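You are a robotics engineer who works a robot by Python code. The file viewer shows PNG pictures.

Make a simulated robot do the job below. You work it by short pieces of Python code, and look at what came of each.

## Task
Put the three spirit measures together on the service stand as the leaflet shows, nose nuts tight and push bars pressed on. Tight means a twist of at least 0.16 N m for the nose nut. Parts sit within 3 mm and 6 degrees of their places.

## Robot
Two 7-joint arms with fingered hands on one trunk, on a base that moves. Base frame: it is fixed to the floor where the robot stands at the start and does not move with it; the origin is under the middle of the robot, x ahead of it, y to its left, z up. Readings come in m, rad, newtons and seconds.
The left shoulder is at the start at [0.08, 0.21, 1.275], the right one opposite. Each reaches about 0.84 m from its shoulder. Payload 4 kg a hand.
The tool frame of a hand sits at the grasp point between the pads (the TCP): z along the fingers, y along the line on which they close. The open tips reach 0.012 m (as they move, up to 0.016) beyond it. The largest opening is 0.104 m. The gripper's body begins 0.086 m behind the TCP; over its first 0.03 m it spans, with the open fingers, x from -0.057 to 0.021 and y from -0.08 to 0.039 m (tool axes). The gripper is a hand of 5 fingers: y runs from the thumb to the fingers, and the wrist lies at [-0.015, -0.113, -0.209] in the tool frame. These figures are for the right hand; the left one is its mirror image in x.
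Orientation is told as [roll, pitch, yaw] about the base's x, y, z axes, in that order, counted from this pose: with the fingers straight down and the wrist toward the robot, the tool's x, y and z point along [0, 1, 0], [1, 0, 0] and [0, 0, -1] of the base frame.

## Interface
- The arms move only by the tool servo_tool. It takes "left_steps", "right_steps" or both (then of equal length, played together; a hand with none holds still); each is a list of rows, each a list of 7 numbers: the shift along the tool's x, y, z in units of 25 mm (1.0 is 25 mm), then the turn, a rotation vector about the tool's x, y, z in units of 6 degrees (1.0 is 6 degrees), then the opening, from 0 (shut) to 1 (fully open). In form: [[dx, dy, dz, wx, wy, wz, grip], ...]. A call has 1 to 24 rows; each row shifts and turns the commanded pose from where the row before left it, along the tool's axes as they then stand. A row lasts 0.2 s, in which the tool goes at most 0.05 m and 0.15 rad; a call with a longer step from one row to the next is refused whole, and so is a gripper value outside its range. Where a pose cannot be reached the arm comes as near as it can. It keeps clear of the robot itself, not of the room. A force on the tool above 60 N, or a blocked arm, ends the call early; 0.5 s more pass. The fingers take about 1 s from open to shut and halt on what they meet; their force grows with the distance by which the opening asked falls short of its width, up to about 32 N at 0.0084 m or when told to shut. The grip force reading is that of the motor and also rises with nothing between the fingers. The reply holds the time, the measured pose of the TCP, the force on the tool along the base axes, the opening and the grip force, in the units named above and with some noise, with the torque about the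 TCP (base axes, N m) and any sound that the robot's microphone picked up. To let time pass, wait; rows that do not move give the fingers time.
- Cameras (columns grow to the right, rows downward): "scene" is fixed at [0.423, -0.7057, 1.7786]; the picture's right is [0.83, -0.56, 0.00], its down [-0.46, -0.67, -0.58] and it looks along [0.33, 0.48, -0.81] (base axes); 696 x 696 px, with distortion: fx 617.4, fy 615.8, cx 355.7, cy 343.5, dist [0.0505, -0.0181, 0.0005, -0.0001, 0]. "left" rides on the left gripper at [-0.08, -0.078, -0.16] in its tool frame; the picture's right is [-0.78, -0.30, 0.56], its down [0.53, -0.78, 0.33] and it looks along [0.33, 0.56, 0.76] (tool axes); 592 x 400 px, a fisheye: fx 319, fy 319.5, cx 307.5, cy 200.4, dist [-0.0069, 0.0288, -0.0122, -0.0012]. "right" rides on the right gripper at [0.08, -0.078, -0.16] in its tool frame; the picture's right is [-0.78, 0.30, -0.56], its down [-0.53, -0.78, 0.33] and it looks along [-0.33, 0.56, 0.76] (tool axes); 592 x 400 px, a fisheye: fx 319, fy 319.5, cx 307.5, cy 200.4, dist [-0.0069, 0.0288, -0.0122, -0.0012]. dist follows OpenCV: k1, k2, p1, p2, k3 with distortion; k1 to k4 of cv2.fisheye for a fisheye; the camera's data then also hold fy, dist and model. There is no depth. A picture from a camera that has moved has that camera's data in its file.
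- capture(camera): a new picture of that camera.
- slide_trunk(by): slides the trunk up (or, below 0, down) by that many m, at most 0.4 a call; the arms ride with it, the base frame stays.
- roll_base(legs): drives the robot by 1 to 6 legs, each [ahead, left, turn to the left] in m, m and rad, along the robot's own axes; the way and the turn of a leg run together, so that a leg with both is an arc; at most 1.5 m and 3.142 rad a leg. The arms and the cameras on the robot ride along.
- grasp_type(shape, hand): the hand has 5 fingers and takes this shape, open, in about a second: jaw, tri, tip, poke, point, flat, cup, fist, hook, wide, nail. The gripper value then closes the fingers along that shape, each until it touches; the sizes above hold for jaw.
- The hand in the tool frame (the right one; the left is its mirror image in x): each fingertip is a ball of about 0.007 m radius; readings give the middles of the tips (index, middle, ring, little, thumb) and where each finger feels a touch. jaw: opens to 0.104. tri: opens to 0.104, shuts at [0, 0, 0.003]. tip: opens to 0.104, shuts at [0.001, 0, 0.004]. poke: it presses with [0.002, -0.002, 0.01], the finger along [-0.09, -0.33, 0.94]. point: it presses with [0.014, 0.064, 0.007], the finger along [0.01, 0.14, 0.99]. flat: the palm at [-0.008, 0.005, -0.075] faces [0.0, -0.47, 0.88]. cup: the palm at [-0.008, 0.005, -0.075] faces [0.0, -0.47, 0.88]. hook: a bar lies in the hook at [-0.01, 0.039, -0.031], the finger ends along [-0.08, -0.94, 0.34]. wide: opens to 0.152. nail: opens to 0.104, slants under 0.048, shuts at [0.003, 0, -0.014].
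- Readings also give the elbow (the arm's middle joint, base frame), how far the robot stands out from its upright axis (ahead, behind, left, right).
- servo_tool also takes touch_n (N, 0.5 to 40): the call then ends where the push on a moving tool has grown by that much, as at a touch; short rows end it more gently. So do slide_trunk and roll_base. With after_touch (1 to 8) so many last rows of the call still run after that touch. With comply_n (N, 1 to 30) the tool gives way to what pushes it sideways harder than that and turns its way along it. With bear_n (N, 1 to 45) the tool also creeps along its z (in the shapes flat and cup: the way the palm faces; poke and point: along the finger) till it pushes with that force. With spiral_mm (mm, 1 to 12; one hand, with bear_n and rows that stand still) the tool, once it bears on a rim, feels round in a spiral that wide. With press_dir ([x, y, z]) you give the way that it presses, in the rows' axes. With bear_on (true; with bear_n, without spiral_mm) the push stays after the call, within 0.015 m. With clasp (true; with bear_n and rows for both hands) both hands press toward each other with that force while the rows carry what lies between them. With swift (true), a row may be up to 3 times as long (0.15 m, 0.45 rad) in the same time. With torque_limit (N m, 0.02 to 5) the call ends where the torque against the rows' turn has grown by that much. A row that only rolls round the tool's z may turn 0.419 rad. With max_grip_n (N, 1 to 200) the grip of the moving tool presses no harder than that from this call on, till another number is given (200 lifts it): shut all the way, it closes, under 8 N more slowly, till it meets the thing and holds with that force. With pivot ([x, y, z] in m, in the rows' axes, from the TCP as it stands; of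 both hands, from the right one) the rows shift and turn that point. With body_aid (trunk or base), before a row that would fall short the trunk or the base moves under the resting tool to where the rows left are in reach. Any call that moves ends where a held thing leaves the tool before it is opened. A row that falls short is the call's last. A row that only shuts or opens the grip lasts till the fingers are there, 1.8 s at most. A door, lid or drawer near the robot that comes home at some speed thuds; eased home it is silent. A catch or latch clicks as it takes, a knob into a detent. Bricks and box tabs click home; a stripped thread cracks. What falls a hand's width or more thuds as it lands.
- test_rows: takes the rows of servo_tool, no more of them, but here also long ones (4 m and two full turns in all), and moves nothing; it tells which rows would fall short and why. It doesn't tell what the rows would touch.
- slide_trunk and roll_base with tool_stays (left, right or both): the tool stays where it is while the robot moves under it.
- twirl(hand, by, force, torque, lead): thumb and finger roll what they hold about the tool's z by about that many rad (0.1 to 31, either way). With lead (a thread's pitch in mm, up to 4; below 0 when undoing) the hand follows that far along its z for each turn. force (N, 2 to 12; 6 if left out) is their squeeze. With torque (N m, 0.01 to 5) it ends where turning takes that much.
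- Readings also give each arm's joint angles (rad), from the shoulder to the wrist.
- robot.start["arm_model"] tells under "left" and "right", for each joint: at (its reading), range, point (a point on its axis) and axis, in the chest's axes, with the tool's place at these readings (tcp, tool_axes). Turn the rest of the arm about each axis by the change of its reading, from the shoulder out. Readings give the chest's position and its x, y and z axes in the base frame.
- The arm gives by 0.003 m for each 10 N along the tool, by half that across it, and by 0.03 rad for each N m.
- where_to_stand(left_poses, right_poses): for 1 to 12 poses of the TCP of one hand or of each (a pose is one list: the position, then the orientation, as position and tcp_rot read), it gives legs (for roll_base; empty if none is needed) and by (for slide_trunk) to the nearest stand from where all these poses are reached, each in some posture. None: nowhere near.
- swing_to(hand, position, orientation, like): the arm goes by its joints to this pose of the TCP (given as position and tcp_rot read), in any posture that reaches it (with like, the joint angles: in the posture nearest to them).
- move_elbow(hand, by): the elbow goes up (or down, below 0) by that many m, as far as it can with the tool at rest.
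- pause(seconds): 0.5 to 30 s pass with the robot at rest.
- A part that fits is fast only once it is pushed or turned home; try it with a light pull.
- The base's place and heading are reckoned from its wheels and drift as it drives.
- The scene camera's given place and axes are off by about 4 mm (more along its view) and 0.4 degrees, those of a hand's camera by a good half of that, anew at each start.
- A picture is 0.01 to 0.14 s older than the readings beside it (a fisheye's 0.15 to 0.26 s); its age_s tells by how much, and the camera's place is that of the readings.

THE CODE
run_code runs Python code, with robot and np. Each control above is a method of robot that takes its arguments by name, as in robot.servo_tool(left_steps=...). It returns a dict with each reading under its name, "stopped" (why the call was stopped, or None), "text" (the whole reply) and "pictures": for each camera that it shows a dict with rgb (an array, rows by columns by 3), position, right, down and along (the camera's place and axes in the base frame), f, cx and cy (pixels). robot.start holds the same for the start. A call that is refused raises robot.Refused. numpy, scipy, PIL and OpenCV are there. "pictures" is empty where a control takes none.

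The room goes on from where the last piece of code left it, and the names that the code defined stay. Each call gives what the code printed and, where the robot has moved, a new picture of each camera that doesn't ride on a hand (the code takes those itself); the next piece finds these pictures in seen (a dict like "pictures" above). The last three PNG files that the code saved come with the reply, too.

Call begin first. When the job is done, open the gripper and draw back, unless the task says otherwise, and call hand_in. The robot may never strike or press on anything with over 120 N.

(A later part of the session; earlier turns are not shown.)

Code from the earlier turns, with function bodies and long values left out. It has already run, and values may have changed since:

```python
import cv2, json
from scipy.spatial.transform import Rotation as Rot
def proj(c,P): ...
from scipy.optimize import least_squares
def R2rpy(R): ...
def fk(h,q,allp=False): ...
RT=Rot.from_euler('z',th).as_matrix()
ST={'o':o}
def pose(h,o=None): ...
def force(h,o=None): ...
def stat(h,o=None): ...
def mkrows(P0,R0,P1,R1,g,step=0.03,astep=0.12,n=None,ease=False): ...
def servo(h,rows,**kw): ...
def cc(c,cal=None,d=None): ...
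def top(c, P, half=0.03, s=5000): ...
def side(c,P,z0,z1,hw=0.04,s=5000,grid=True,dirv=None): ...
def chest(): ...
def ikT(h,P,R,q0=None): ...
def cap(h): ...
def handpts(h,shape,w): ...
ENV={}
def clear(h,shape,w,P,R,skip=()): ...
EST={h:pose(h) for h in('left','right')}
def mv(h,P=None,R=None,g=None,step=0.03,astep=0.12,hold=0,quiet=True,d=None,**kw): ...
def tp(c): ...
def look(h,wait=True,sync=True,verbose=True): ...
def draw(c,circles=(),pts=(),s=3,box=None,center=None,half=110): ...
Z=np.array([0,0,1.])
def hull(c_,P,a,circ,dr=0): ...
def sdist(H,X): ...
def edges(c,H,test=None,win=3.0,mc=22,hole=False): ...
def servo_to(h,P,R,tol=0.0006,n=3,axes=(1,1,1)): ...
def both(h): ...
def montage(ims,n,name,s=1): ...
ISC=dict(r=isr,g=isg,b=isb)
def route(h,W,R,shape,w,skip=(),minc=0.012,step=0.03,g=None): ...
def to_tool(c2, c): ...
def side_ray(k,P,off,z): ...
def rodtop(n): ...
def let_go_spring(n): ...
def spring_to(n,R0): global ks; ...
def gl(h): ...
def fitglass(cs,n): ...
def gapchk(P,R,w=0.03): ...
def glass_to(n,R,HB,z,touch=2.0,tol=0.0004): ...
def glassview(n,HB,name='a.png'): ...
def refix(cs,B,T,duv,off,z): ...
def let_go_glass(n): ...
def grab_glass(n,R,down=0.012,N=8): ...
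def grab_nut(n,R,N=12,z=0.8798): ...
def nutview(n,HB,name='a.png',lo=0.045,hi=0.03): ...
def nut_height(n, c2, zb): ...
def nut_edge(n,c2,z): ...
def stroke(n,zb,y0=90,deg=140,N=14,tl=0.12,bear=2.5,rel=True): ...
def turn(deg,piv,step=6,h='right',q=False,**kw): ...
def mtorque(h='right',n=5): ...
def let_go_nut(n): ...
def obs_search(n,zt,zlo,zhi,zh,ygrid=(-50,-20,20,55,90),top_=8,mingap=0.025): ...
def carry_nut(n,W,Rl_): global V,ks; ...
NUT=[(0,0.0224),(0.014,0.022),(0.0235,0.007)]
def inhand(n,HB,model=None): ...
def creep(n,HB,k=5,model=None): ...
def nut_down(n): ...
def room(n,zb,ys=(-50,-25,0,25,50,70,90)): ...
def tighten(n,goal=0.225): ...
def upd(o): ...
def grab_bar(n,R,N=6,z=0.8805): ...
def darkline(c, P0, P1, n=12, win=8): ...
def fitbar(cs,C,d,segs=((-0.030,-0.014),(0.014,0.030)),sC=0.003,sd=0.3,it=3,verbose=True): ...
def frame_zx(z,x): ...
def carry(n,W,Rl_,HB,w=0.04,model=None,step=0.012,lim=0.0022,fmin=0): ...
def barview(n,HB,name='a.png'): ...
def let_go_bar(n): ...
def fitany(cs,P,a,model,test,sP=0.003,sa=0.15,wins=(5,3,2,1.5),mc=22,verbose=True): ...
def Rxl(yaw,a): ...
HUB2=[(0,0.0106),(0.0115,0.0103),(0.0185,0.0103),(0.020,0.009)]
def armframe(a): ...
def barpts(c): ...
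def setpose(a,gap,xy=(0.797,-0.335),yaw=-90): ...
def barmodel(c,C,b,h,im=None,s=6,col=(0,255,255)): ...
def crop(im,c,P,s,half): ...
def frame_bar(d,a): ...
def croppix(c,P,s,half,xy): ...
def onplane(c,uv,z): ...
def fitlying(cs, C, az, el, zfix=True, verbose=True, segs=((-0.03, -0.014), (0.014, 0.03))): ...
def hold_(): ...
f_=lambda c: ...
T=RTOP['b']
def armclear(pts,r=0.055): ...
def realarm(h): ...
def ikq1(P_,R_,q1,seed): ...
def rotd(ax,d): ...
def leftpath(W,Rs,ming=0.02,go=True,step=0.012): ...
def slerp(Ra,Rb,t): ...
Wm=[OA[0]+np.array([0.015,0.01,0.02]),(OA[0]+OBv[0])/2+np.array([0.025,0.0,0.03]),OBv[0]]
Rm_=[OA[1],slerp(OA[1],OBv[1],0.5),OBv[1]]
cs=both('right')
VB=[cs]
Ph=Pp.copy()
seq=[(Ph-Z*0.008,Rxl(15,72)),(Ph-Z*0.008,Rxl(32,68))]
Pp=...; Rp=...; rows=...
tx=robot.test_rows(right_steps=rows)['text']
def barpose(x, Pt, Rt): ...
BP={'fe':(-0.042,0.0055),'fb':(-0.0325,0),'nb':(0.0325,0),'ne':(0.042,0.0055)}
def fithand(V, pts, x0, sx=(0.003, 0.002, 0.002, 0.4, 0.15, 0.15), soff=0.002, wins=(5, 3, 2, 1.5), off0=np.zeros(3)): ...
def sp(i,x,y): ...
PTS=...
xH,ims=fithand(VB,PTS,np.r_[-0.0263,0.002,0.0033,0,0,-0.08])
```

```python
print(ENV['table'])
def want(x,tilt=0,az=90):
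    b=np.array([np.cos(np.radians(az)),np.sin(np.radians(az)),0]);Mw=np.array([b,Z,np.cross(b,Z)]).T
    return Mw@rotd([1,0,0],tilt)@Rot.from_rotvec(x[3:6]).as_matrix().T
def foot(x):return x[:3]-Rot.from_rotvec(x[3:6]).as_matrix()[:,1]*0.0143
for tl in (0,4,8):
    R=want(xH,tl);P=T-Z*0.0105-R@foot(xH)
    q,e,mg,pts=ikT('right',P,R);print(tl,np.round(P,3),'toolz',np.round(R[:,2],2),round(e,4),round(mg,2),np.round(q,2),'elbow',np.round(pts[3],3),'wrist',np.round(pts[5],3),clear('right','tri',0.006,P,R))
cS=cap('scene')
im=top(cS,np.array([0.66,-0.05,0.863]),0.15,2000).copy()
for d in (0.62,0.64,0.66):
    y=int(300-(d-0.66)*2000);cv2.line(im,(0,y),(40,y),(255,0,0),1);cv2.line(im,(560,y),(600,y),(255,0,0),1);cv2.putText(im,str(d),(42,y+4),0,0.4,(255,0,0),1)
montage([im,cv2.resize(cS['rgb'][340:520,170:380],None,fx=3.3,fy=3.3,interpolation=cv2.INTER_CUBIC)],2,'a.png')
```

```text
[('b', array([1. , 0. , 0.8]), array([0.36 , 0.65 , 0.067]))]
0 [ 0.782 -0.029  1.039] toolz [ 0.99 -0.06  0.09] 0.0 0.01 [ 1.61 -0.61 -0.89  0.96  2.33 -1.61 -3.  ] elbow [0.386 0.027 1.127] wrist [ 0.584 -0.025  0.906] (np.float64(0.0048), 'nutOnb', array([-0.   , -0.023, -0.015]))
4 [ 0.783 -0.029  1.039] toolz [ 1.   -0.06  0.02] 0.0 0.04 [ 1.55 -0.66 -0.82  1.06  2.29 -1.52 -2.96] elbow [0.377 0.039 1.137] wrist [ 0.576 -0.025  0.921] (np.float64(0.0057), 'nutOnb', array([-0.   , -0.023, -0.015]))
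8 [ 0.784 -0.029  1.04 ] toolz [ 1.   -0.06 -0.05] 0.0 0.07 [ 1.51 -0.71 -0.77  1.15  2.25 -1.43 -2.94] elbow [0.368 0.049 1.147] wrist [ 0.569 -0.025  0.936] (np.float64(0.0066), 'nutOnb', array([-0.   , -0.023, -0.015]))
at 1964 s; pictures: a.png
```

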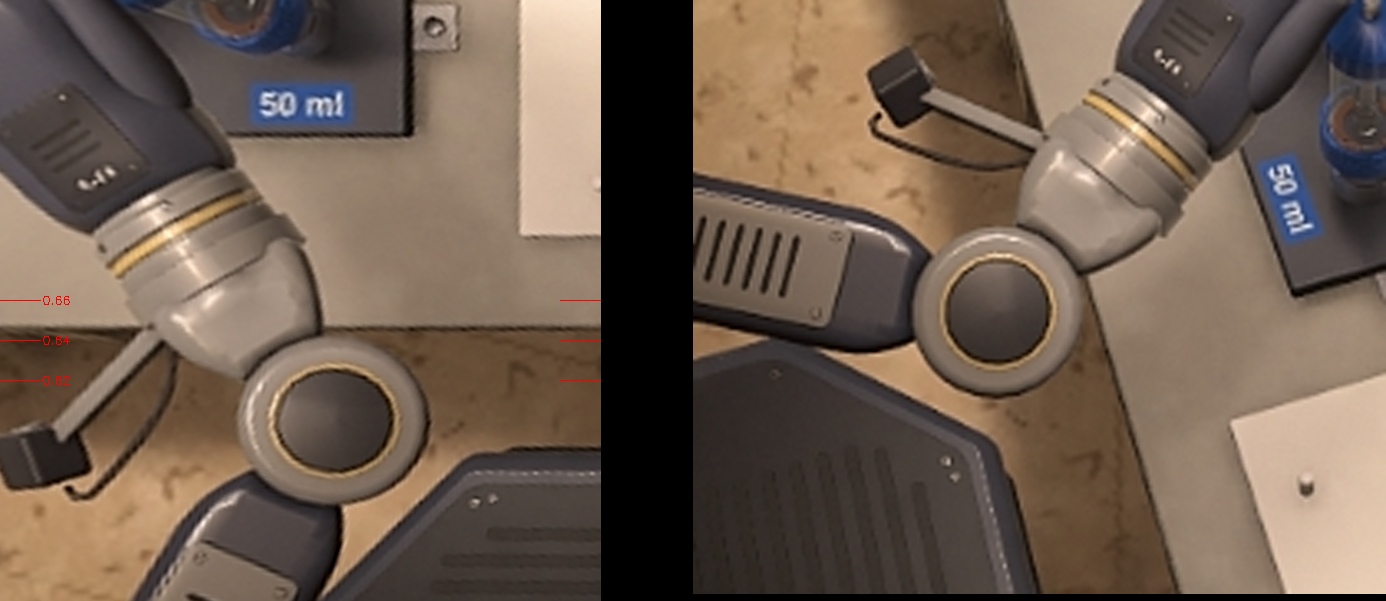

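```python
qn=np.array(ST['o']['right_joint angles']);cp,cR=chest()
R=want(xH,0);P=T-Z*0.0105-R@foot(xH)
q=np.array([0,-0.2,-0.3,1.0,0.2,1.5,-0.2])
for q1 in (1.4,1.0,0.6,0.2,-0.2,-0.6,-1.0):
    q,e=ikq1(P,R,q1,q);pts=[cp+cR@x for x in fk('right',q,True)[2]];print('final',np.round(q,2),round(e,4),np.round(pts[3],2))
Ps2=np.array([0.87,-0.36,1.06])
def plan_swing(qa,Ps_,n=8,ybs=(-10,-25,-40,-55),abs_=(62,74,85),q1s=(-0.4,0.0,0.4,0.8,1.2)):
    out=[]
    for yb in ybs:
      for ab in abs_:
        for q1 in q1s:
          qb,e=ikq1(Ps_,Rxl(yb,ab),q1,np.array([q1,-0.1,0.0,1.4,0.3,0.6,-0.3]))
          if e>1e-3 or qb[5]<0.45 or abs(qb[4])>1.3:continue
          PP=[];EE=[];cl=9
          for t in np.linspace(0,1,9):
            p_,r_,js=fk('right',qa+(qb-qa)*t,True);PP.append(cp+cR@p_);EE.append(cp+cR@js[3]);cl=min(cl,clear('right','tri',0.006,PP[-1],cR@r_)[0])
          PP=np.array(PP);out.append((float(np.linalg.norm(PP-Ps_,axis=1).max().round(3)),float((PP[:,2].min()-Ps_[2]).round(3)),float(cl),'elb',float(np.array(EE)[:,0].min().round(3)),yb,ab,np.round(qb,2).tolist()))
    out.sort(key=lambda x:x[0])
    for o_ in out[:n]:print(o_)
    return out
qa,e=ikq1(Ps2,Rxl(-20,35),1.1,np.array([1.2,-0.3,-0.5,1.8,0.5,-0.6,-0.8]));print(np.round(qa,2),e)
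out=plan_swing(qa,Ps2)
```

```text
final [ 1.4  -0.45 -1.08  0.96 -0.45  1.5  -0.01] 0.0 [ 0.35 -0.02  1.1 ]
final [ 1.   -0.14 -1.33  0.96  0.23  1.46 -0.33] 0.0 [ 0.35 -0.13  1.07]
final [ 0.6  -0.04 -1.14  0.96  0.45  1.5  -0.44] 0.0 [ 0.37 -0.16  1.07]
final [ 0.2  -0.02 -0.78  0.96  0.49  1.5  -0.45] 0.0 [ 0.37 -0.17  1.07]
final [-0.2  -0.02 -0.4   0.96  0.5   1.51 -0.46] 0.0 [ 0.37 -0.17  1.07]
final [-0.6  -0.01 -0.01  0.96  0.52  1.51 -0.47] 0.0 [ 0.37 -0.17  1.07]
final [-1.   -0.02  0.38  0.96  0.53  1.52 -0.47] 0.0 [ 0.38 -0.17  1.07]
[ 1.1   0.18 -0.7   1.7   0.18 -0.58 -0.06] 6.03009425220884e-11
(0.024, -0.003, 0.097, 'elb', 0.381, -25, 74, [1.2, 0.05, -0.81, 1.28, 0.1, 0.62, -0.06])
(0.027, -0.0, 0.097, 'elb', 0.383, -25, 74, [0.8, 0.03, -0.39, 1.28, 0.04, 0.62, -0.03])
(0.03, -0.0, 0.097, 'elb', 0.385, -25, 74, [0.4, 0.03, 0.03, 1.28, 0.01, 0.62, -0.01])
(0.033, -0.0, 0.097, 'elb', 0.387, -25, 74, [0.0, 0.04, 0.45, 1.28, -0.03, 0.62, 0.02])
(0.037, -0.0, 0.097, 'elb', 0.39, -25, 74, [-0.4, 0.05, 0.88, 1.28, -0.09, 0.62, 0.05])
(0.041, -0.0, 0.0525, 'elb', 0.4, -25, 85, [0.8, 0.13, -0.45, 1.05, 0.12, 0.97, -0.06])
(0.041, -0.0, 0.0525, 'elb', 0.394, -25, 85, [1.2, 0.18, -0.99, 1.05, 0.32, 0.99, -0.16])
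(0.046, -0.0, 0.0525, 'elb', 0.4, -25, 85, [0.4, 0.12, 0.03, 1.05, -0.0, 0.96, -0.0])
at 1964 s; pictures: none, as the robot has not moved
```

```python
W=[Ph+np.array([-0.005,0,0.003]),np.array([0.765,-0.14,1.088]),np.array([0.78,-0.26,1.07]),Ps2];Rs=[Rxl(8,72),Rxl(0,68),Rxl(-10,45),Rxl(-20,35)]
for p_,r_ in zip(W,Rs):
    print(round(gapchk(p_,r_,0.01),3));route('right',[p_],[r_],'tri',0.006,step=0.012,minc=0.02);o=hold_();EST['right']=pose('right');assert o['right_grip_width']>0.004
realarm('right')
qa=np.array(ST['o']['right_joint angles']);cp,cR=chest()
out=plan_swing(qa,Ps2,5,ybs=(-20,-30),abs_=(70,76),q1s=(qa[0],qa[0]-0.4))
```

```text
0.038
route [(0.0259, 'bodyb')]
1966.3 0.0067 8.3 [[9.7, 4.6, 3.7], [-8.4, 4.7, 2.2], [1.1, -5.7, 3.1]] [ 0.2  0.2 -0.6]
0.063
route [(0.0337, 'bodyb')]
1969.4 0.0071 7.3 [[8.9, 4.1, 3.6], [-9.3, 3.4, 3.0], [-0.3, -4.8, 2.5]] [-0.4 -0.4 -0.3]
0.147
route [(0.0868, 'bodyb')]
1972.8 0.0062 7.3 [[9.4, 3.0, 4.4], [-8.7, 5.3, 3.1], [-0.1, -6.2, 2.5]] [ 0.4  0.  -1. ]
0.137
route [(0.1712, 'pegs')]
1976.9 0.0054 6.9 [[9.0, 3.0, 4.0], [-9.0, 5.0, 2.6], [0.8, -5.7, 3.5]] [-0.   0.5  0.1]
right armclear 0.222 [ 0.39 -0.22  1.07] [ 0.66 -0.3   1.17] [ 1.37  0.23 -1.02  1.71  0.13 -0.58  0.08]
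(0.026, -0.0, 0.0976, 'elb', 0.377, -30, 70, [1.37, 0.03, -1.04, 1.35, 0.39, 0.54, -0.37])
(0.028, -0.0, 0.1133, 'elb', 0.378, -20, 70, [1.37, 0.04, -0.9, 1.34, -0.22, 0.52, 0.25])
(0.028, -0.0, 0.0889, 'elb', 0.381, -20, 76, [1.37, 0.09, -0.97, 1.23, -0.04, 0.69, 0.12])
(0.033, -0.0, 0.1133, 'elb', 0.381, -20, 70, [0.97, 0.03, -0.48, 1.34, -0.26, 0.52, 0.28])
(0.033, -0.0, 0.0976, 'elb', 0.379, -30, 70, [0.97, 0.02, -0.63, 1.35, 0.35, 0.53, -0.34])
at 1977 s; pictures: scene
```

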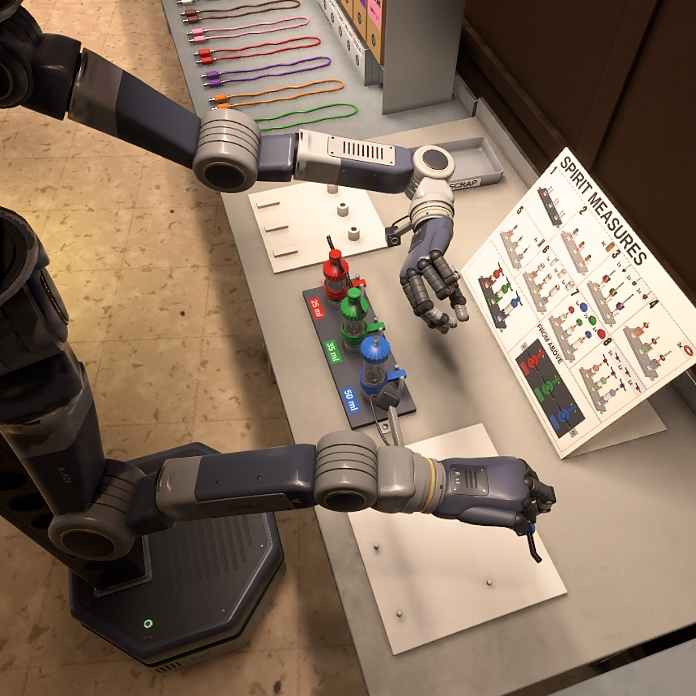

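```python
Rb=Rxl(-20,76)
try:
    o=upd(robot.swing_to(hand='right',position=[float(v) for v in RT@Ps2],orientation=[float(v) for v in R2rpy(RT@Rb)],like=[1.37,0.09,-0.97,1.23,-0.04,0.69,0.12]))
except robot.Refused as e: print('refused',e)
EST['right']=pose('right');stat('right');hold_();realarm('right');realarm('left');print(pose('left')[0])
```

```text
refused it found no way there; nothing moved
right t 1976.9 P [ 0.8701 -0.3609  1.0589] rpy [  0.1 -34.7 -20.1] F [-0.   0.5  0.1] T [ 0.    0.02 -0.02] w 0.0054 gf 6.9 stopped: None
    left_mean force: [0.19, -0.28, 0.03] | right_mean force: [-0.36, 0.14, -0.1] | right_touch: [[0.009, 0.003, 0.004], [-0.009, 0.005, 0.0026], -, -, [0.0008, -0.0057, 0.0035]]
1977.6 0.0054 7.0 [[8.6, 2.5, 4.1], [-9.4, 4.5, 2.1], [0.7, -6.0, 3.2]] [0.8 0.4 0. ]
right armclear 0.222 [ 0.39 -0.22  1.07] [ 0.66 -0.3   1.17] [ 1.37  0.23 -1.02  1.71  0.13 -0.58  0.08]
left armclear 0.114 [0.64 0.22 1.2 ] [0.93 0.12 1.16] [-0.21  1.06 -0.26  0.32  1.68 -1.55 -2.8 ]
[ 0.8834 -0.1029  1.1004]
at 1978 s; pictures: scene
```

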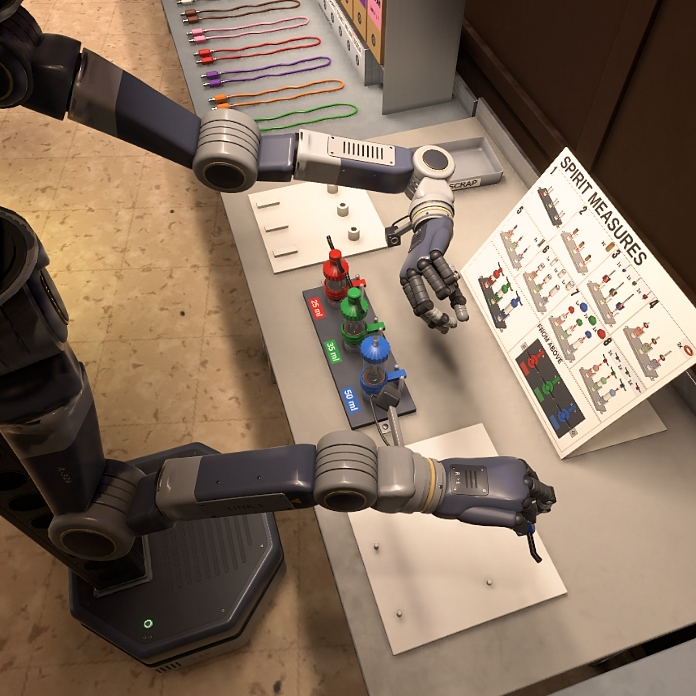

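```python
qa=np.array(ST['o']['right_joint angles']);cp,cR=chest()
best=None
for yb in np.arange(-30,-14,1.0):
    qb,e=ikq1(Ps2,Rxl(yb,76),qa[0],np.array([1.37,0.09,-0.97,1.23,-0.04,0.69,0.12]))
    if best is None or abs(qb[4]-qa[4])<best[0]:best=(abs(qb[4]-qa[4]),yb,qb)
print(best);qb=best[2]
Pp,Rp=EST['right'];p0,r0=fk('right',qa);dP=Pp-(cp+cR@p0);rows=[]
for t in np.linspace(0,1,11)[1:]:
    p_,r_=fk('right',qa+(qb-qa)*t);P_=cp+cR@p_+dP;R_=cR@r_;rows+=mkrows(Pp,Rp,P_,R_,0,n=1);Pp,Rp=P_,R_
print(np.round(rows,2)[[0,4,9]]);print(robot.test_rows(right_steps=rows)['text'])
o=servo('right',rows);EST['right']=pose('right');stat('right');hold_();realarm('right')
```

```text
(np.float64(0.0004280773966984508), np.float64(-24.0), array([ 1.368 ,  0.0818, -1.0154,  1.2386,  0.1314,  0.6907, -0.0614]))
[[ 0.03  0.31  0.24 -0.72  0.02 -0.01  0.  ]
 [-0.01  0.04  0.04 -0.69 -0.05  0.03  0.  ]
 [-0.02 -0.12 -0.35 -0.68 -0.14  0.04  0.  ]]
every row is in reach
right fingertips at the last pose, as now bent (base frame): [[0.749, -0.583, 1.066], [0.737, -0.597, 1.068], [0.674, -0.565, 1.071], [0.661, -0.57, 1.071], [0.739, -0.587, 1.047]]
right t 1980.1 P [ 0.8709 -0.3601  1.0585] rpy [ -0.2 -76.2 -24. ] F [-0.2 -0.4 -0.3] T [0. 0. 0.] w 0.0054 gf 7.4 stopped: None
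    right_touch: [[0.0087, 0.0032, 0.0037], [-0.0084, 0.005, 0.0037], -, -, [0.0015, -0.0054, 0.0031]] | right joints allow a turn about the tool's z of: [2.793, -4.887]
1980.8 0.0054 7.3 [[8.5, 2.3, 3.9], [-9.1, 5.1, 3.6], [1.1, -6.9, 3.1]] [-0.4 -0.7 -0.5]
right armclear 0.078 [ 0.38 -0.17  1.07] [ 0.65 -0.28  1.  ] [ 1.33  0.08 -0.97  1.23  0.12  0.7  -0.06]
at 1981 s; pictures: scene
```

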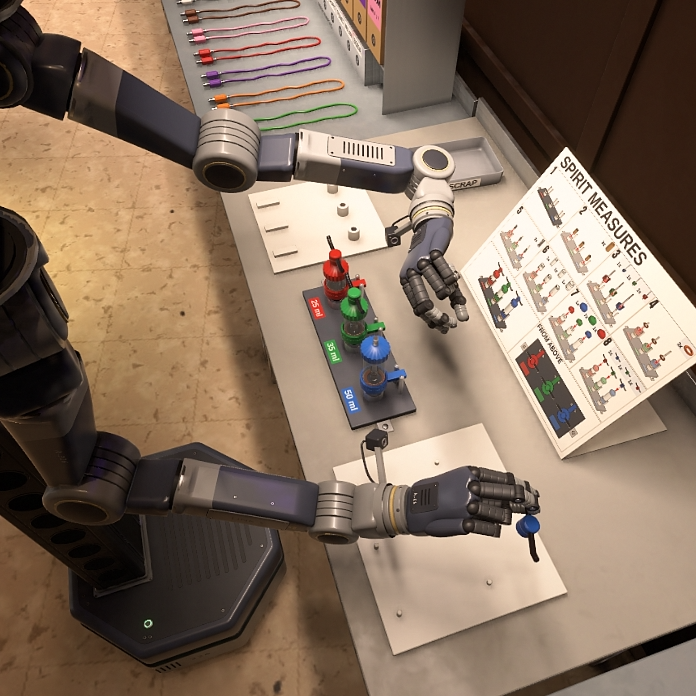

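```python
Rw=want(xH,0);Pw=T+Z*0.028-Rw@foot(xH)
W=[np.array([0.79,-0.27,1.08]),np.array([0.77,-0.14,1.088]),np.r_[Pw[:2],1.085]];Rs=[Rxl(-15,86),Rw,Rw]
Pp,Rp=EST['right'];rows=[]
for p_,r_ in zip(W+[Pw-Z*0.04],Rs+[Rw]):rows+=mkrows(Pp,Rp,p_,r_,0,0.04,0.15);Pp,Rp=p_,r_
tx=robot.test_rows(right_steps=rows)['text'];print(tx);assert tx.startswith('every')
for p_,r_ in zip(W,Rs):
    print(round(gapchk(p_,r_,0.01),3));route('right',[p_],[r_],'tri',0.006,step=0.01,minc=0.015);o=hold_();c=look('right',verbose=False);realarm('right');assert o['right_grip_width']>0.004
servo_to('right',Pw,Rw,0.001,2)
V2=[both('right')];print([c['nlm'] for c in V2[0]])
montage([V2[0][0]['rgb'],side(V2[0][1],T,T[2]-0.02,T[2]+0.07,0.05,7000)],2,'a.png')
```

```text
every row is in reach
right fingertips at the last pose, as now bent (base frame): [[0.749, -0.237, 1.046], [0.742, -0.254, 1.047], [0.674, -0.246, 1.026], [0.665, -0.256, 1.024], [0.747, -0.244, 1.027]]
0.155
route [(0.0805, 'table')]
1984.5 0.0054 7.6 [[9.6, 3.7, 4.3], [-9.0, 4.7, 2.3], [0.8, -5.1, 2.6]] [-0.6 -0.4  0.8]
right armclear 0.079 [ 0.36 -0.05  1.09] [ 0.58 -0.23  0.98] [ 1.32 -0.32 -0.6   1.41 -0.59  1.07  0.43]
0.063
route [(0.0668, 'table')]
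1989.0 0.0054 7.6 [[9.3, 2.7, 3.4], [-8.6, 5.5, 3.1], [0.9, -6.0, 3.1]] [-0.1 -0.1  0.2]
right armclear 0.058 [ 0.33 -0.02  1.11] [ 0.57 -0.13  0.96] [ 1.23 -0.46 -0.67  1.32 -0.56  1.35  0.36]
0.043
route [(0.0226, 'bodyb')]
1993.7 0.0064 7.9 [[8.7, 4.4, 3.4], [-7.5, 3.8, 2.6], [0.9, -5.7, 2.2]] [-0.1  0.1 -0.3]
right armclear 0.05 [0.33 0.01 1.12] [ 0.58 -0.03  0.95] [ 1.32 -0.58 -0.92  1.2  -0.58  1.39  0.09]
servo err mm [-0.3  1.1  0.2] tries 1
[6, 0]
at 1997 s; pictures: scene, a.png
```

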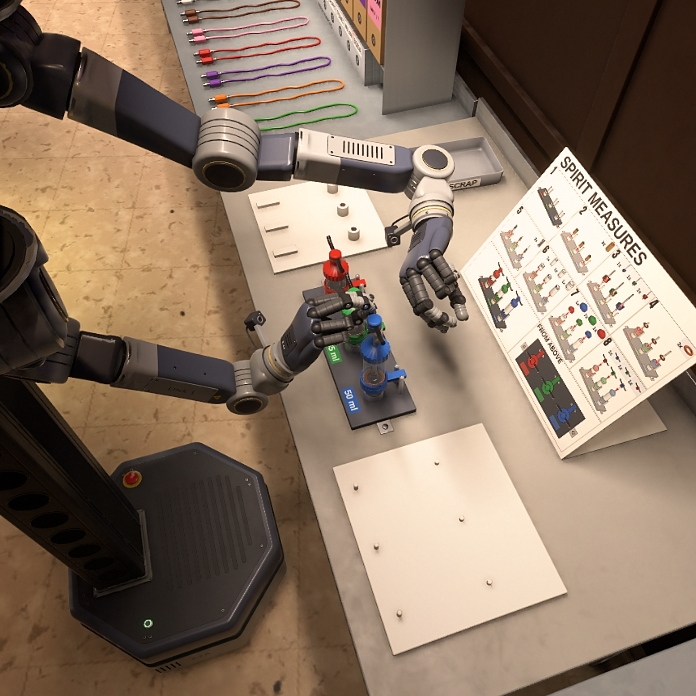

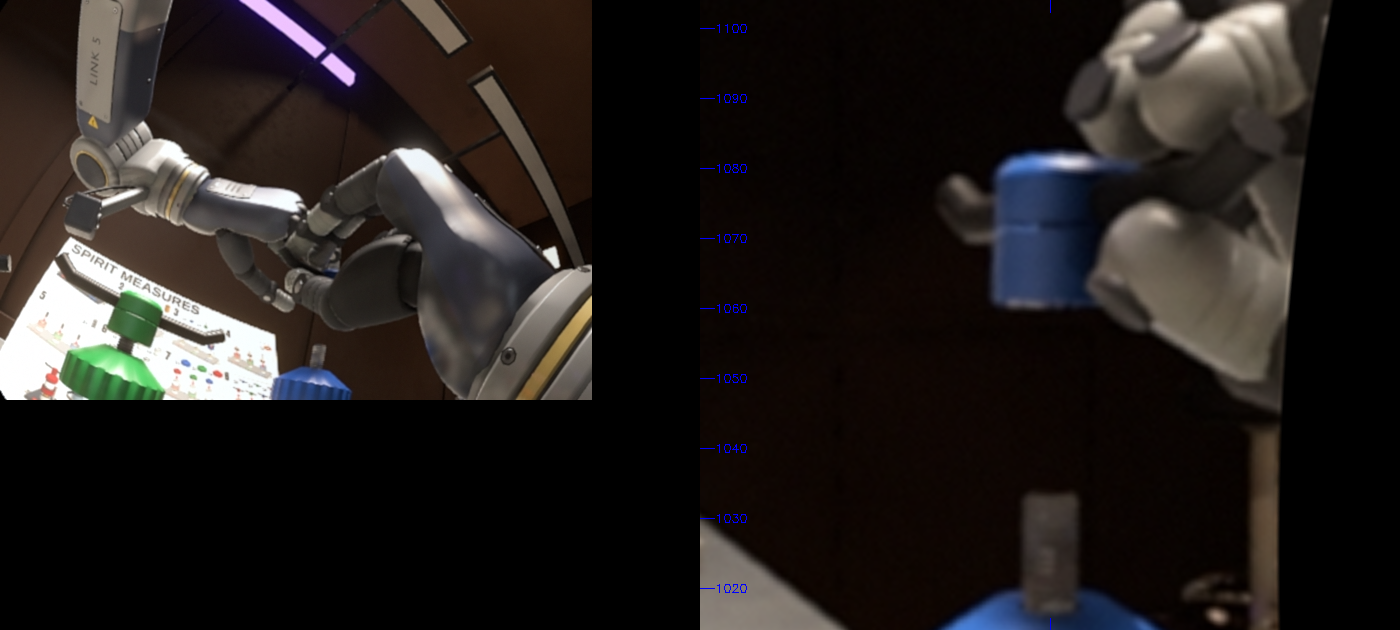

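```python
o=mv('right',d=[0.0023,-0.0012,-0.0205],step=0.003,touch_n=3);print(o['stopped']);realarm('right')
V2.append(both('right'));cS=cap('scene');print([c['nlm'] for c in V2[-1]])
def gam(im,g=0.55):return (255*(im/255.)**g).astype(np.uint8)
c=V2[-1][0];Pt,Rt=tp(c);C,b,h=barpose(xH,Pt,Rt)
montage([gam(crop(barmodel(c,C,b,h,s=6),c,Pt-Z*0.008,6,50)),side(V2[-1][1],T,T[2]-0.03,T[2]+0.04,0.035,8500),crop(draw(cS,[],s=10),cS,T,10,30)],3,'a.png')
```

```text
None
right armclear 0.027 [ 0.35 -0.    1.11] [ 0.58 -0.03  0.93] [ 1.4  -0.53 -0.98  1.06 -0.55  1.46  0.05]
[7, 0]
at 1999 s; pictures: scene, a.png
```

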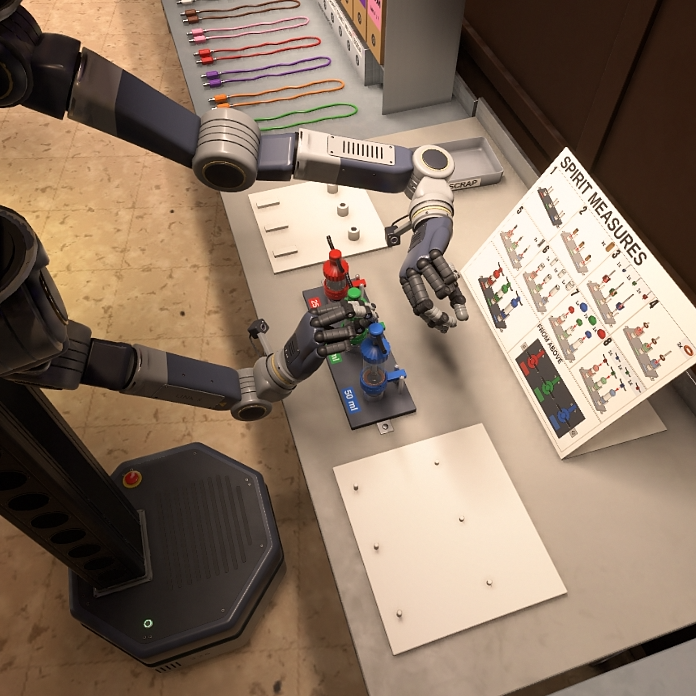

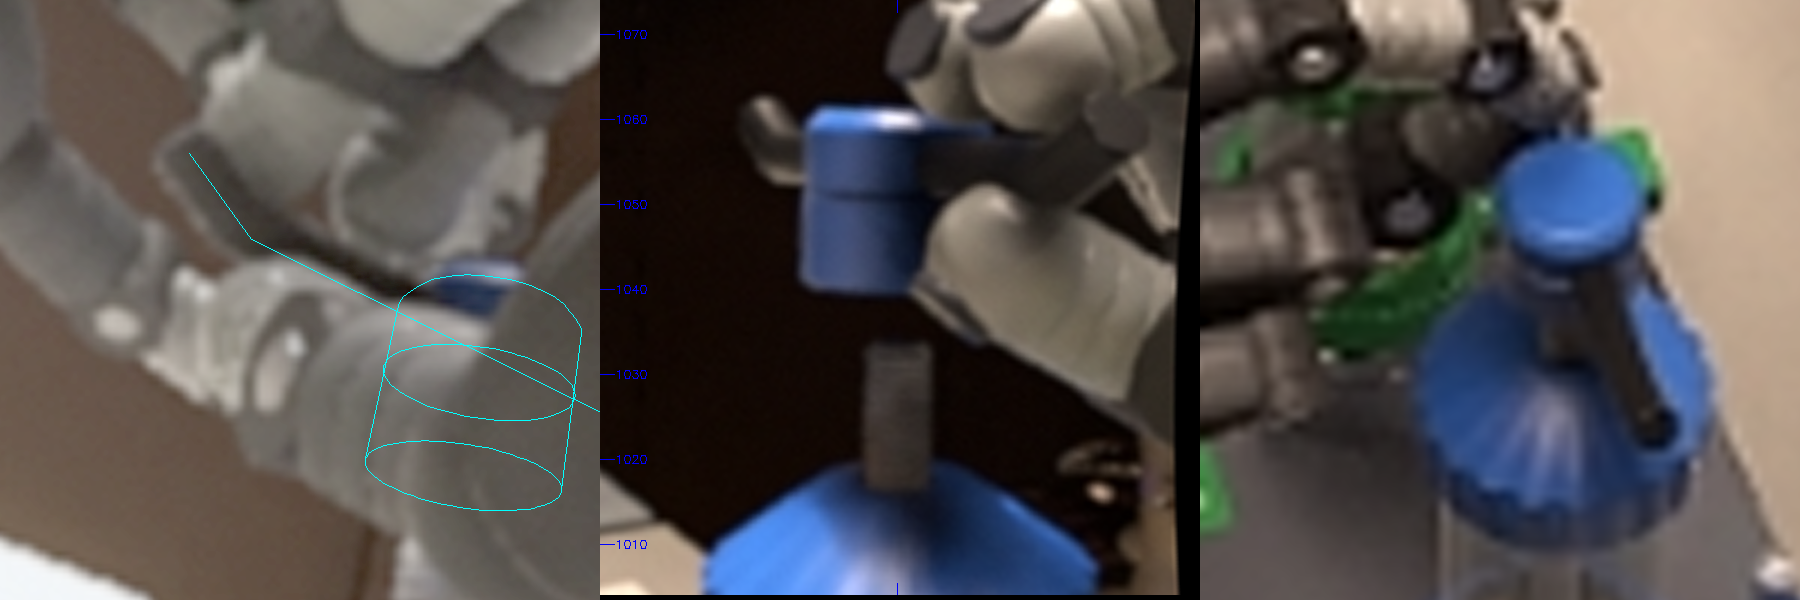

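```python
def zoom(c,uv,half,s,g=1.0,marks=()):
    u,v=int(uv[0]),int(uv[1]);H,W_=c['rgb'].shape[:2];u=int(np.clip(u,half,W_-half));v=int(np.clip(v,half,H-half))
    im=gam(cv2.resize(c['rgb'][v-half:v+half,u-half:u+half],None,fx=s,fy=s,interpolation=cv2.INTER_CUBIC),g).copy()
    for m in marks:cv2.drawMarker(im,(int((m[0]-u+half+.5)*s),int((m[1]-v+half+.5)*s)),(255,0,255),cv2.MARKER_CROSS,9,1)
    return im,(lambda x,y,u=u,v=v:np.array([u-half+(x+.5)/s-.5,v-half+(y+.5)/s-.5]))
cr,cb=V2[-1]
mk=lambda c:[proj(cc(c),C+b*p[0]+h*p[1]) for p in BP.values()]+[proj(cc(c),T)]
i0,z0=zoom(cr,proj(cc(cr),Pt-Z*0.015),75,4,0.6,mk(cr));i1,z1=zoom(cb,proj(cc(cb),T+Z*0.005),75,4,0.6,mk(cb));i2,z2=zoom(cS,proj(cc(cS),T),30,10,0.8,mk(cS))
montage([i0,i1,i2],3,'a.png')
```

```text
at 1999 s; pictures: a.png
```

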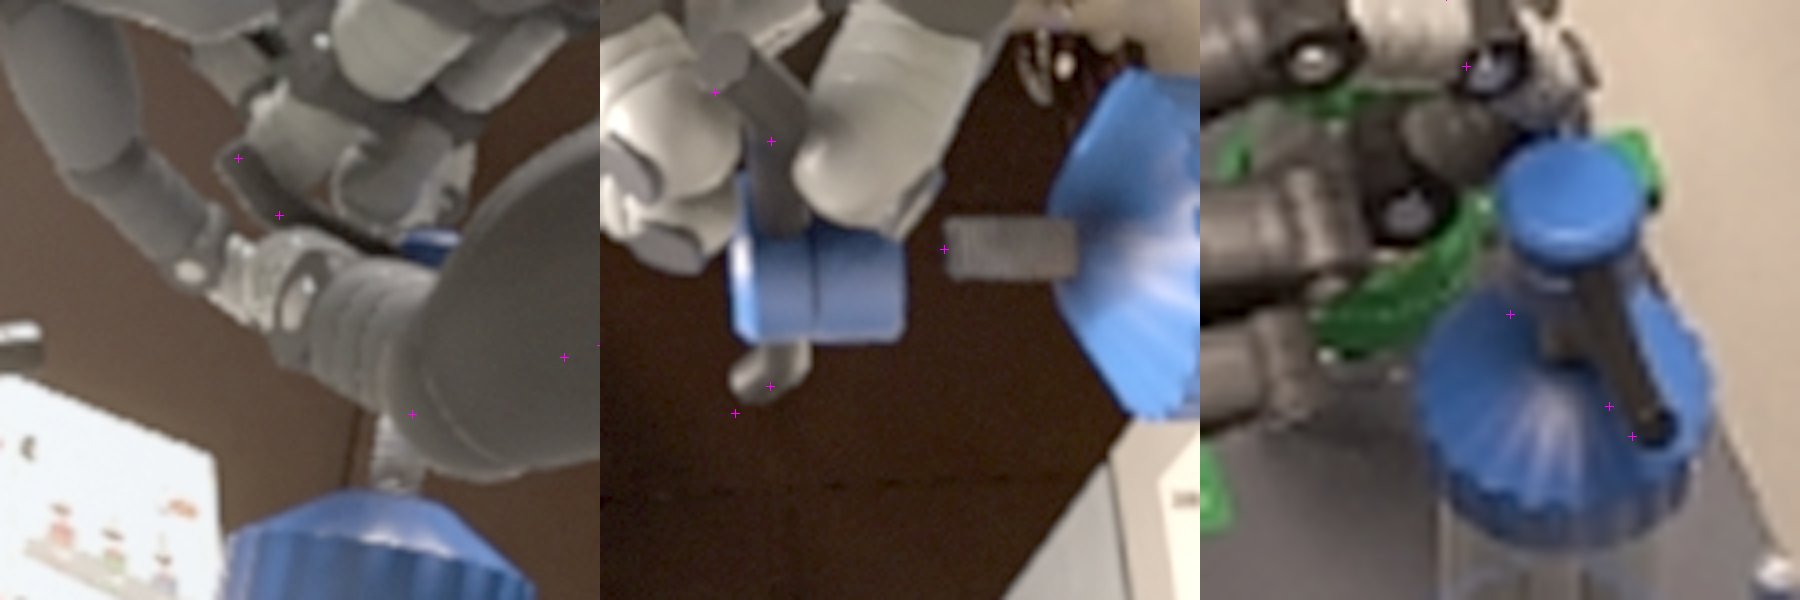

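```python
NB=0.0385  # rod top above the nut's lower edge
def joint(cams,pts,C0,M0,usehub,usenut,soff,wins=(5,3,2),T0=None):
    T0=T if T0 is None else T0;ks=[cc(c) for c in cams];n=len(cams)
    # x: dC(3) rot(3) dT(3) tilt(2) dL dh dLb dNB, offsets
    x=np.zeros(15+3*n)
    def un(x):
        M=Rot.from_rotvec(x[3:6]).as_matrix()@M0;a=np.r_[x[9:11],1];a/=np.linalg.norm(a);return C0+x[:3],M[:,0],M[:,1],T0+x[6:9],a
    off=lambda x,i:x[15+3*i:18+3*i]
    def hh(x,i):C,b,h,Tt,a=un(x);return hull(ks[i],C-h*0.0143+off(x,i),h,HUB2)
    def hn(x,i):C,b,h,Tt,a=un(x);return hull(ks[i],Tt-a*(NB+x[14])+off(x,i),a,NUT)
    def pt(x,i,nm):
        C,b,h,Tt,a=un(x);L=0.042+x[11];r=0.0055+x[12];Lb=0.0325+x[13]
        return {'ne':C+b*L+h*r,'fe':C-b*L+h*r,'nb':C+b*Lb,'fb':C-b*Lb,'ht':C+h*0.0057,'rt':Tt,'rb':Tt-a*0.0155}[nm]+off(x,i)
    sig=np.r_[[.004]*3,[.15]*3,[.0015]*3,.02,.02,.0015,.001,.0015,.002,np.repeat(soff,3)]
    def solve(x,XH,XN):
        def f(x):
            r=[sdist(hh(x,i),XH[i])/(0.5*max(1,np.sqrt(len(XH[i])/15))) for i in XH if len(XH[i])]+[sdist(hn(x,i),XN[i])/(0.5*max(1,np.sqrt(len(XN[i])/15))) for i in XN if len(XN[i])]
            r+=[(proj(ks[i],pt(x,i,nm))-uv)/s for i,nm,uv,s in pts];return np.concatenate(r+[x/sig])
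        s=least_squares(f,x,loss='soft_l1',x_scale=sig/3);return s
    s=solve(x,{},{});x=s.x
    for win in wins:
        XH={i:edges(cams[i],hh(x,i),ISC['b'],win*(0.5 if cams[i].get('hand') is None else 1),22) for i in usehub};XN={i:edges(cams[i],hn(x,i),ISC['b'],win*(0.6 if cams[i].get('hand') is None else 1),22) for i in usenut}
        s=solve(x,XH,XN);x=s.x
    C,b,h,Tt,a=un(x);F=C-h*0.0143;cov=np.linalg.inv(s.jac.T@s.jac);J=np.zeros((3,len(x)));J[:,:3]=np.eye(3);J[:,6:9]=-np.eye(3)
    print('foot-rod mm',((F-Tt)*1000).round(1),'sd',(np.sqrt(np.diag(J@cov@J.T))*1000).round(1),'h tilt',np.degrees(h[:2]).round(1),'bar az',np.degrees(np.arctan2(b[1],b[0])).round(1),'rod',((Tt-T0)*1000).round(1),np.degrees(a[:2]).round(1),'dims',(x[11:15]*1000).round(1),'offs',(x[15:]*1000).round(1))
    print([(i,nm,(proj(ks[i],pt(x,i,nm))-uv).round(1).tolist()) for i,nm,uv,s_ in pts])
    ims=[]
    for i,c in enumerate(cams):
        S,half=(10,30) if c.get('hand') is None else (4,75)
        im=gam(barmodel(c,C+off(x,i),b,h,s=S),0.7).copy();cv2.polylines(im,[np.round((hn(x,i)+.5)*S-.5).astype(np.int32)],True,(0,255,255),1)
        for X in (XH.get(i,[]),XN.get(i,[])):
            for u in X:cv2.circle(im,tuple(int(t) for t in np.round((u+.5)*S-.5)),1,(255,255,0),-1)
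        u,w=proj(ks[i],Tt+off(x,i));H,W_=c['rgb'].shape[:2];u=int(np.clip(u,half,W_-half));w=int(np.clip(w,half,H-half));ims.append(im[(w-half)*S:(w+half)*S,(u-half)*S:(u+half)*S])
    return dict(C=C,b=b,h=h,T=Tt,a=a,F=F,x=x,off=[off(x,i) for i in range(n)]),ims
PT=[(0,'ne',z0(233,153),.8),(0,'nb',z0(272,213),1.),(0,'rb',z0(398,490),.7),(1,'ne',z1(124,60),.7),(1,'nb',z1(179,125),2.),(1,'fe',z1(146,385),1.),(1,'fb',z1(185,360),1.5),(1,'rt',z1(350,248),.4),(1,'rb',z1(468,248),.7),(2,'fe',z2(457,428),.4),(2,'ht',z2(372,192),.3)]
M0=np.array([b,h,np.cross(b,h)]).T
J1,ims=joint([cr,cb,cS],PT,C,M0,[1,2],[0,1,2],[.001,.003,.005])
montage(ims,3,'a.png')
```

```text
foot-rod mm [ 2.1 -2.1  7.1] sd [0.4 0.5 0.3] h tilt [-3.4 -0.7] bar az 86.7 rod [ 2.5 -1.2  1.4] [-3.1  2.5] dims [ 1.5 -0.5  1.5 -0.9] offs [ 0.9 -1.9  0.8 -2.   6.1 -1.5  5.3  3.   0.1]
[(0, 'ne', [0.0, 1.9]), (0, 'nb', [0.7, 0.5]), (0, 'rb', [-0.2, 3.2]), (1, 'ne', [-0.6, -0.1]), (1, 'nb', [-0.6, -3.5]), (1, 'fe', [0.2, -0.6]), (1, 'fb', [-1.5, -0.2]), (1, 'rt', [-0.2, -3.7]), (1, 'rb', [0.2, -2.0]), (2, 'fe', [-0.1, 0.1]), (2, 'ht', [-0.0, -0.5])]
at 1999 s; pictures: a.png
```

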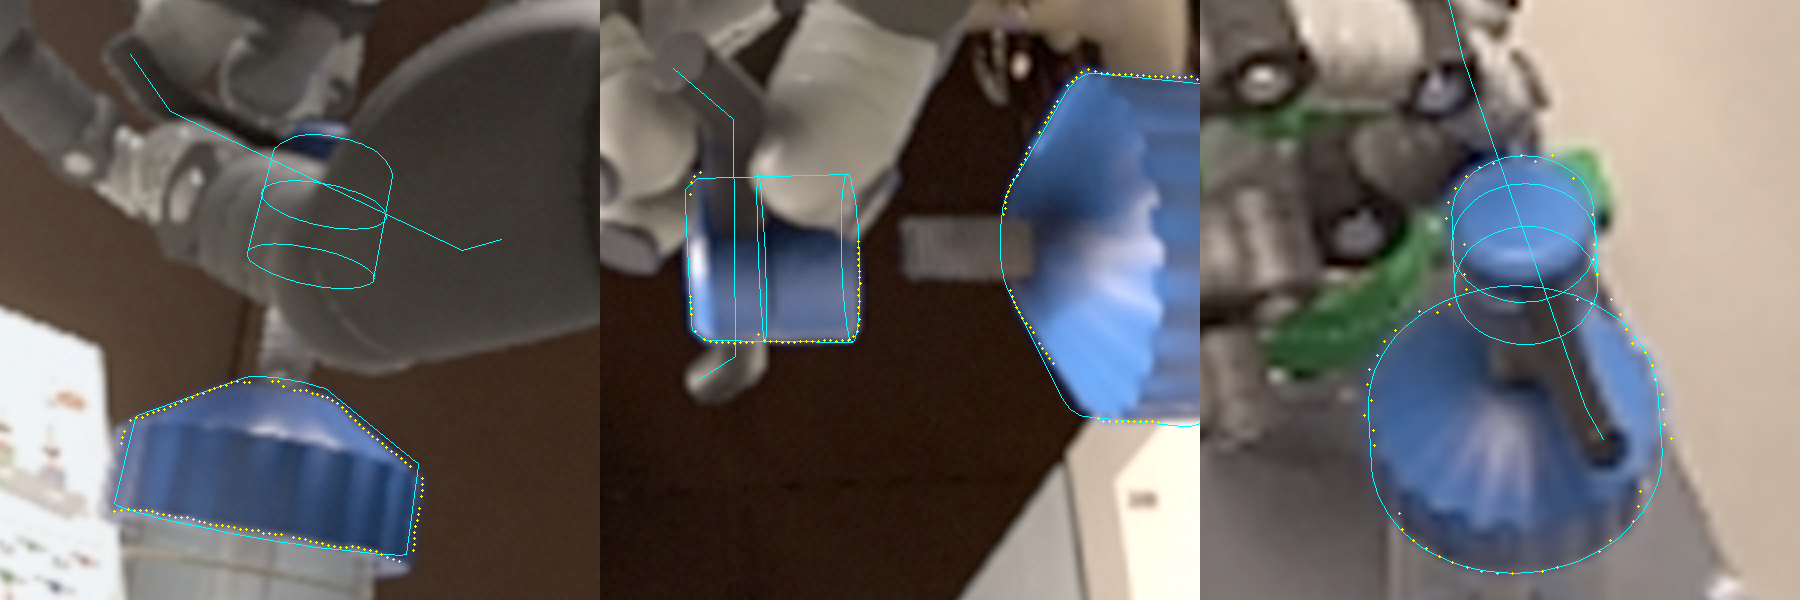

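```python
PT=[(0,'ne',z0(233,153),.8),(0,'nb',z0(272,213),1.),(0,'rt',z0(402,413),np.array([.5,3.])),(0,'rb',z0(397,500),np.array([.5,3.])),(1,'ne',z1(124,60),.7),(1,'fe',z1(146,385),1.),(1,'fb',z1(185,360),1.5),(1,'rt',z1(350,248),.3),(1,'rb',z1(468,248),np.array([1.5,.3])),(2,'fe',z2(457,428),.4),(2,'ht',z2(372,192),.3)]
J1,ims=joint([cr,cb,cS],PT,C,M0,[1,2],[2],[.001,.002,.005])
J2,_=joint([cr,cb],[p for p in PT if p[0]<2],C,M0,[1],[],[.001,.002])
J3,_=joint([cb,cS],[(p[0]-1,)+p[1:] for p in PT if p[0]>0],C,M0,[0,1],[1],[.002,.005])
montage(ims,3,'a.png')
```

```text
foot-rod mm [ 0.4 -3.2  6.9] sd [0.5 0.9 0.3] h tilt [-4.9 -0.2] bar az 88.0 rod [ 0.7 -0.2 -0.2] [-0.3  1.3] dims [2.5 1.  2.4 0.3] offs [ 0.4  0.3 -0.  -2.8 -3.3 -1.4  8.1  0.9  4.2]
[(0, 'ne', [0.1, -0.7]), (0, 'nb', [0.3, 0.6]), (0, 'rt', [1.0, 0.8]), (0, 'rb', [-1.7, 2.7]), (1, 'ne', [0.5, 1.1]), (1, 'fe', [-0.2, 0.2]), (1, 'fb', [0.1, 0.9]), (1, 'rt', [0.0, 0.0]), (1, 'rb', [-1.2, 0.1]), (2, 'fe', [0.5, 0.1]), (2, 'ht', [-0.3, -0.3])]
foot-rod mm [ 1.2 -1.6  7.1] sd [0.7 1.4 0.3] h tilt [-5.9 -0.4] bar az 88.5 rod [ 0.5 -0.  -0.2] [0.3 1.7] dims [ 0.9  0.4  0.8 -0. ] offs [ 0.4  0.3  0.  -1.2 -1.  -0.8]
[(0, 'ne', [0.1, -0.3]), (0, 'nb', [0.3, 0.2]), (0, 'rt', [1.1, 0.6]), (0, 'rb', [-1.3, 2.7]), (1, 'ne', [0.2, 0.2]), (1, 'fe', [0.0, 0.1]), (1, 'fb', [-0.4, 0.6]), (1, 'rt', [0.0, 0.0]), (1, 'rb', [-0.8, -0.1])]
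foot-rod mm [ 0.1 -3.8  7. ] sd [0.9 1.5 0.4] h tilt [-4.6 -0.3] bar az 88.5 rod [-0.1 -0.7 -0.2] [-0.9  0.3] dims [2.6 1.2 0.  1.9] offs [-2.4 -3.5 -1.6  8.8  1.2  5.4]
[(0, 'ne', [0.2, 1.1]), (0, 'fe', [-0.3, 0.9]), (0, 'fb', [0.3, -0.1]), (0, 'rt', [0.0, 0.0]), (0, 'rb', [-1.1, 0.1]), (1, 'fe', [0.8, 0.1]), (1, 'ht', [-0.3, -0.3])]
at 1999 s; pictures: a.png
```

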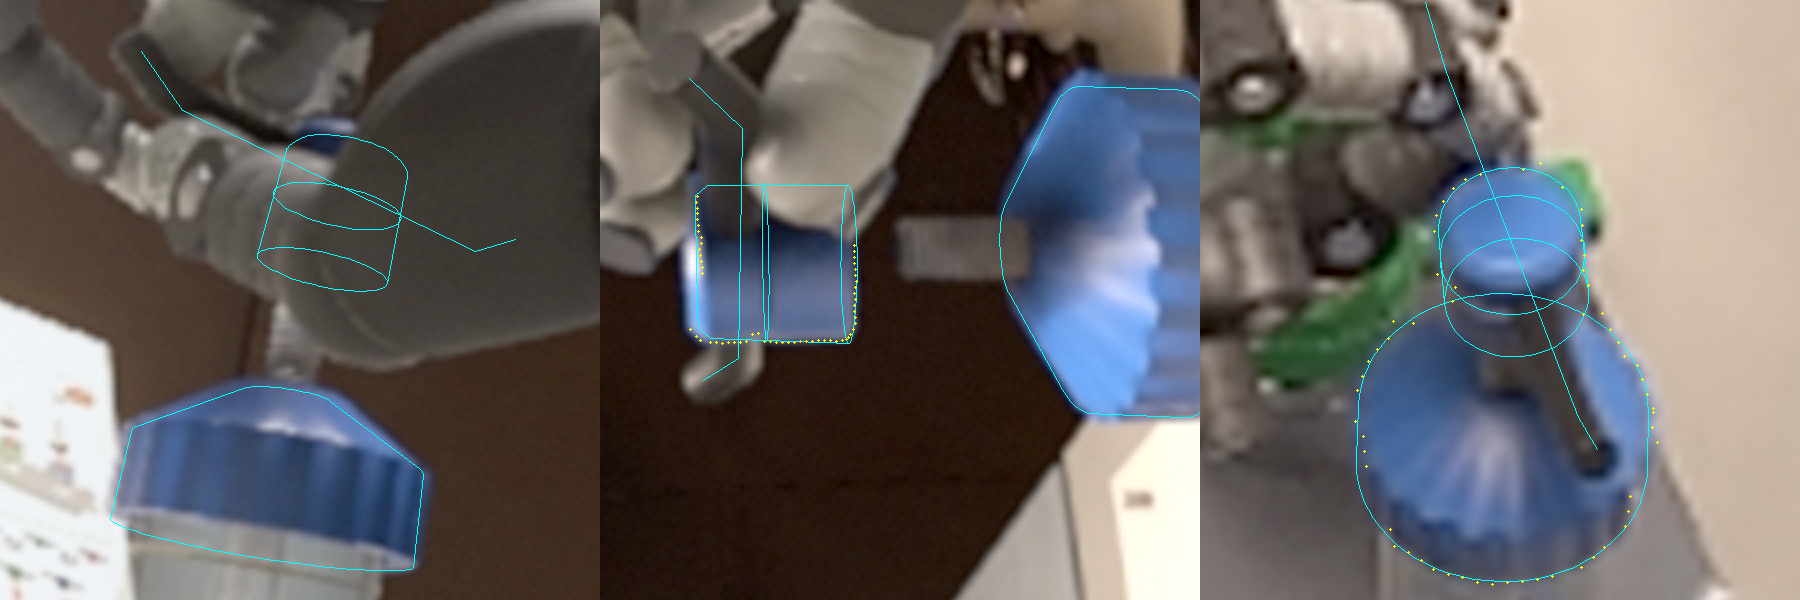

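```python
Pt,Rt=EST['right'];Fw=Pt+Rt@foot(xH);Rz=rotd([0,0,1],1.5)
Pn_=Fw+Rz@(Pt-Fw)+np.array([0.0001,0.0018,-0.0045])
o=mv('right',Pn_,Rz@Rt,step=0.0015,touch_n=1.5);print(o['stopped'])
def bview():
    cs=both('right');Pt,Rt=EST['right'];print('tcp',(Pt*1000).round(1),'kin',(pose('right')[0]*1000).round(1),'F',force('right').round(1),[l for l in ST['o']['text'].split('\n') if l.startswith(('right_mean','right_touch','right_grip'))])
    return cs,side(cs[1],T,T[2]-0.03,T[2]+0.035,0.032,9000)
print((Pt*1000).round(1))
cs,i1=bview();i0,_=zoom(cs[0],proj(cc(cs[0]),EST['right'][0]-Z*0.015),75,4,0.6)
montage([i0,i1],2,'a.png')
```

```text
None
[ 784.5  -31.8 1057.7]
tcp [ 783.4  -30.  1052.8] kin [ 783.4  -29.6 1052.8] F [ 0.3  0.5 -0.1] ['right_mean force: [0.18, 0.05, -0.13]', 'right_grip_width: 0.0064', 'right_gripper_force: 7.8', 'right_touch: [[0.0079, 0.0042, 0.0046], [-0.0087, 0.0039, 0.003], -, -, [-0.0004, -0.0058, 0.0036]]']
at 2000 s; pictures: scene, a.png
```

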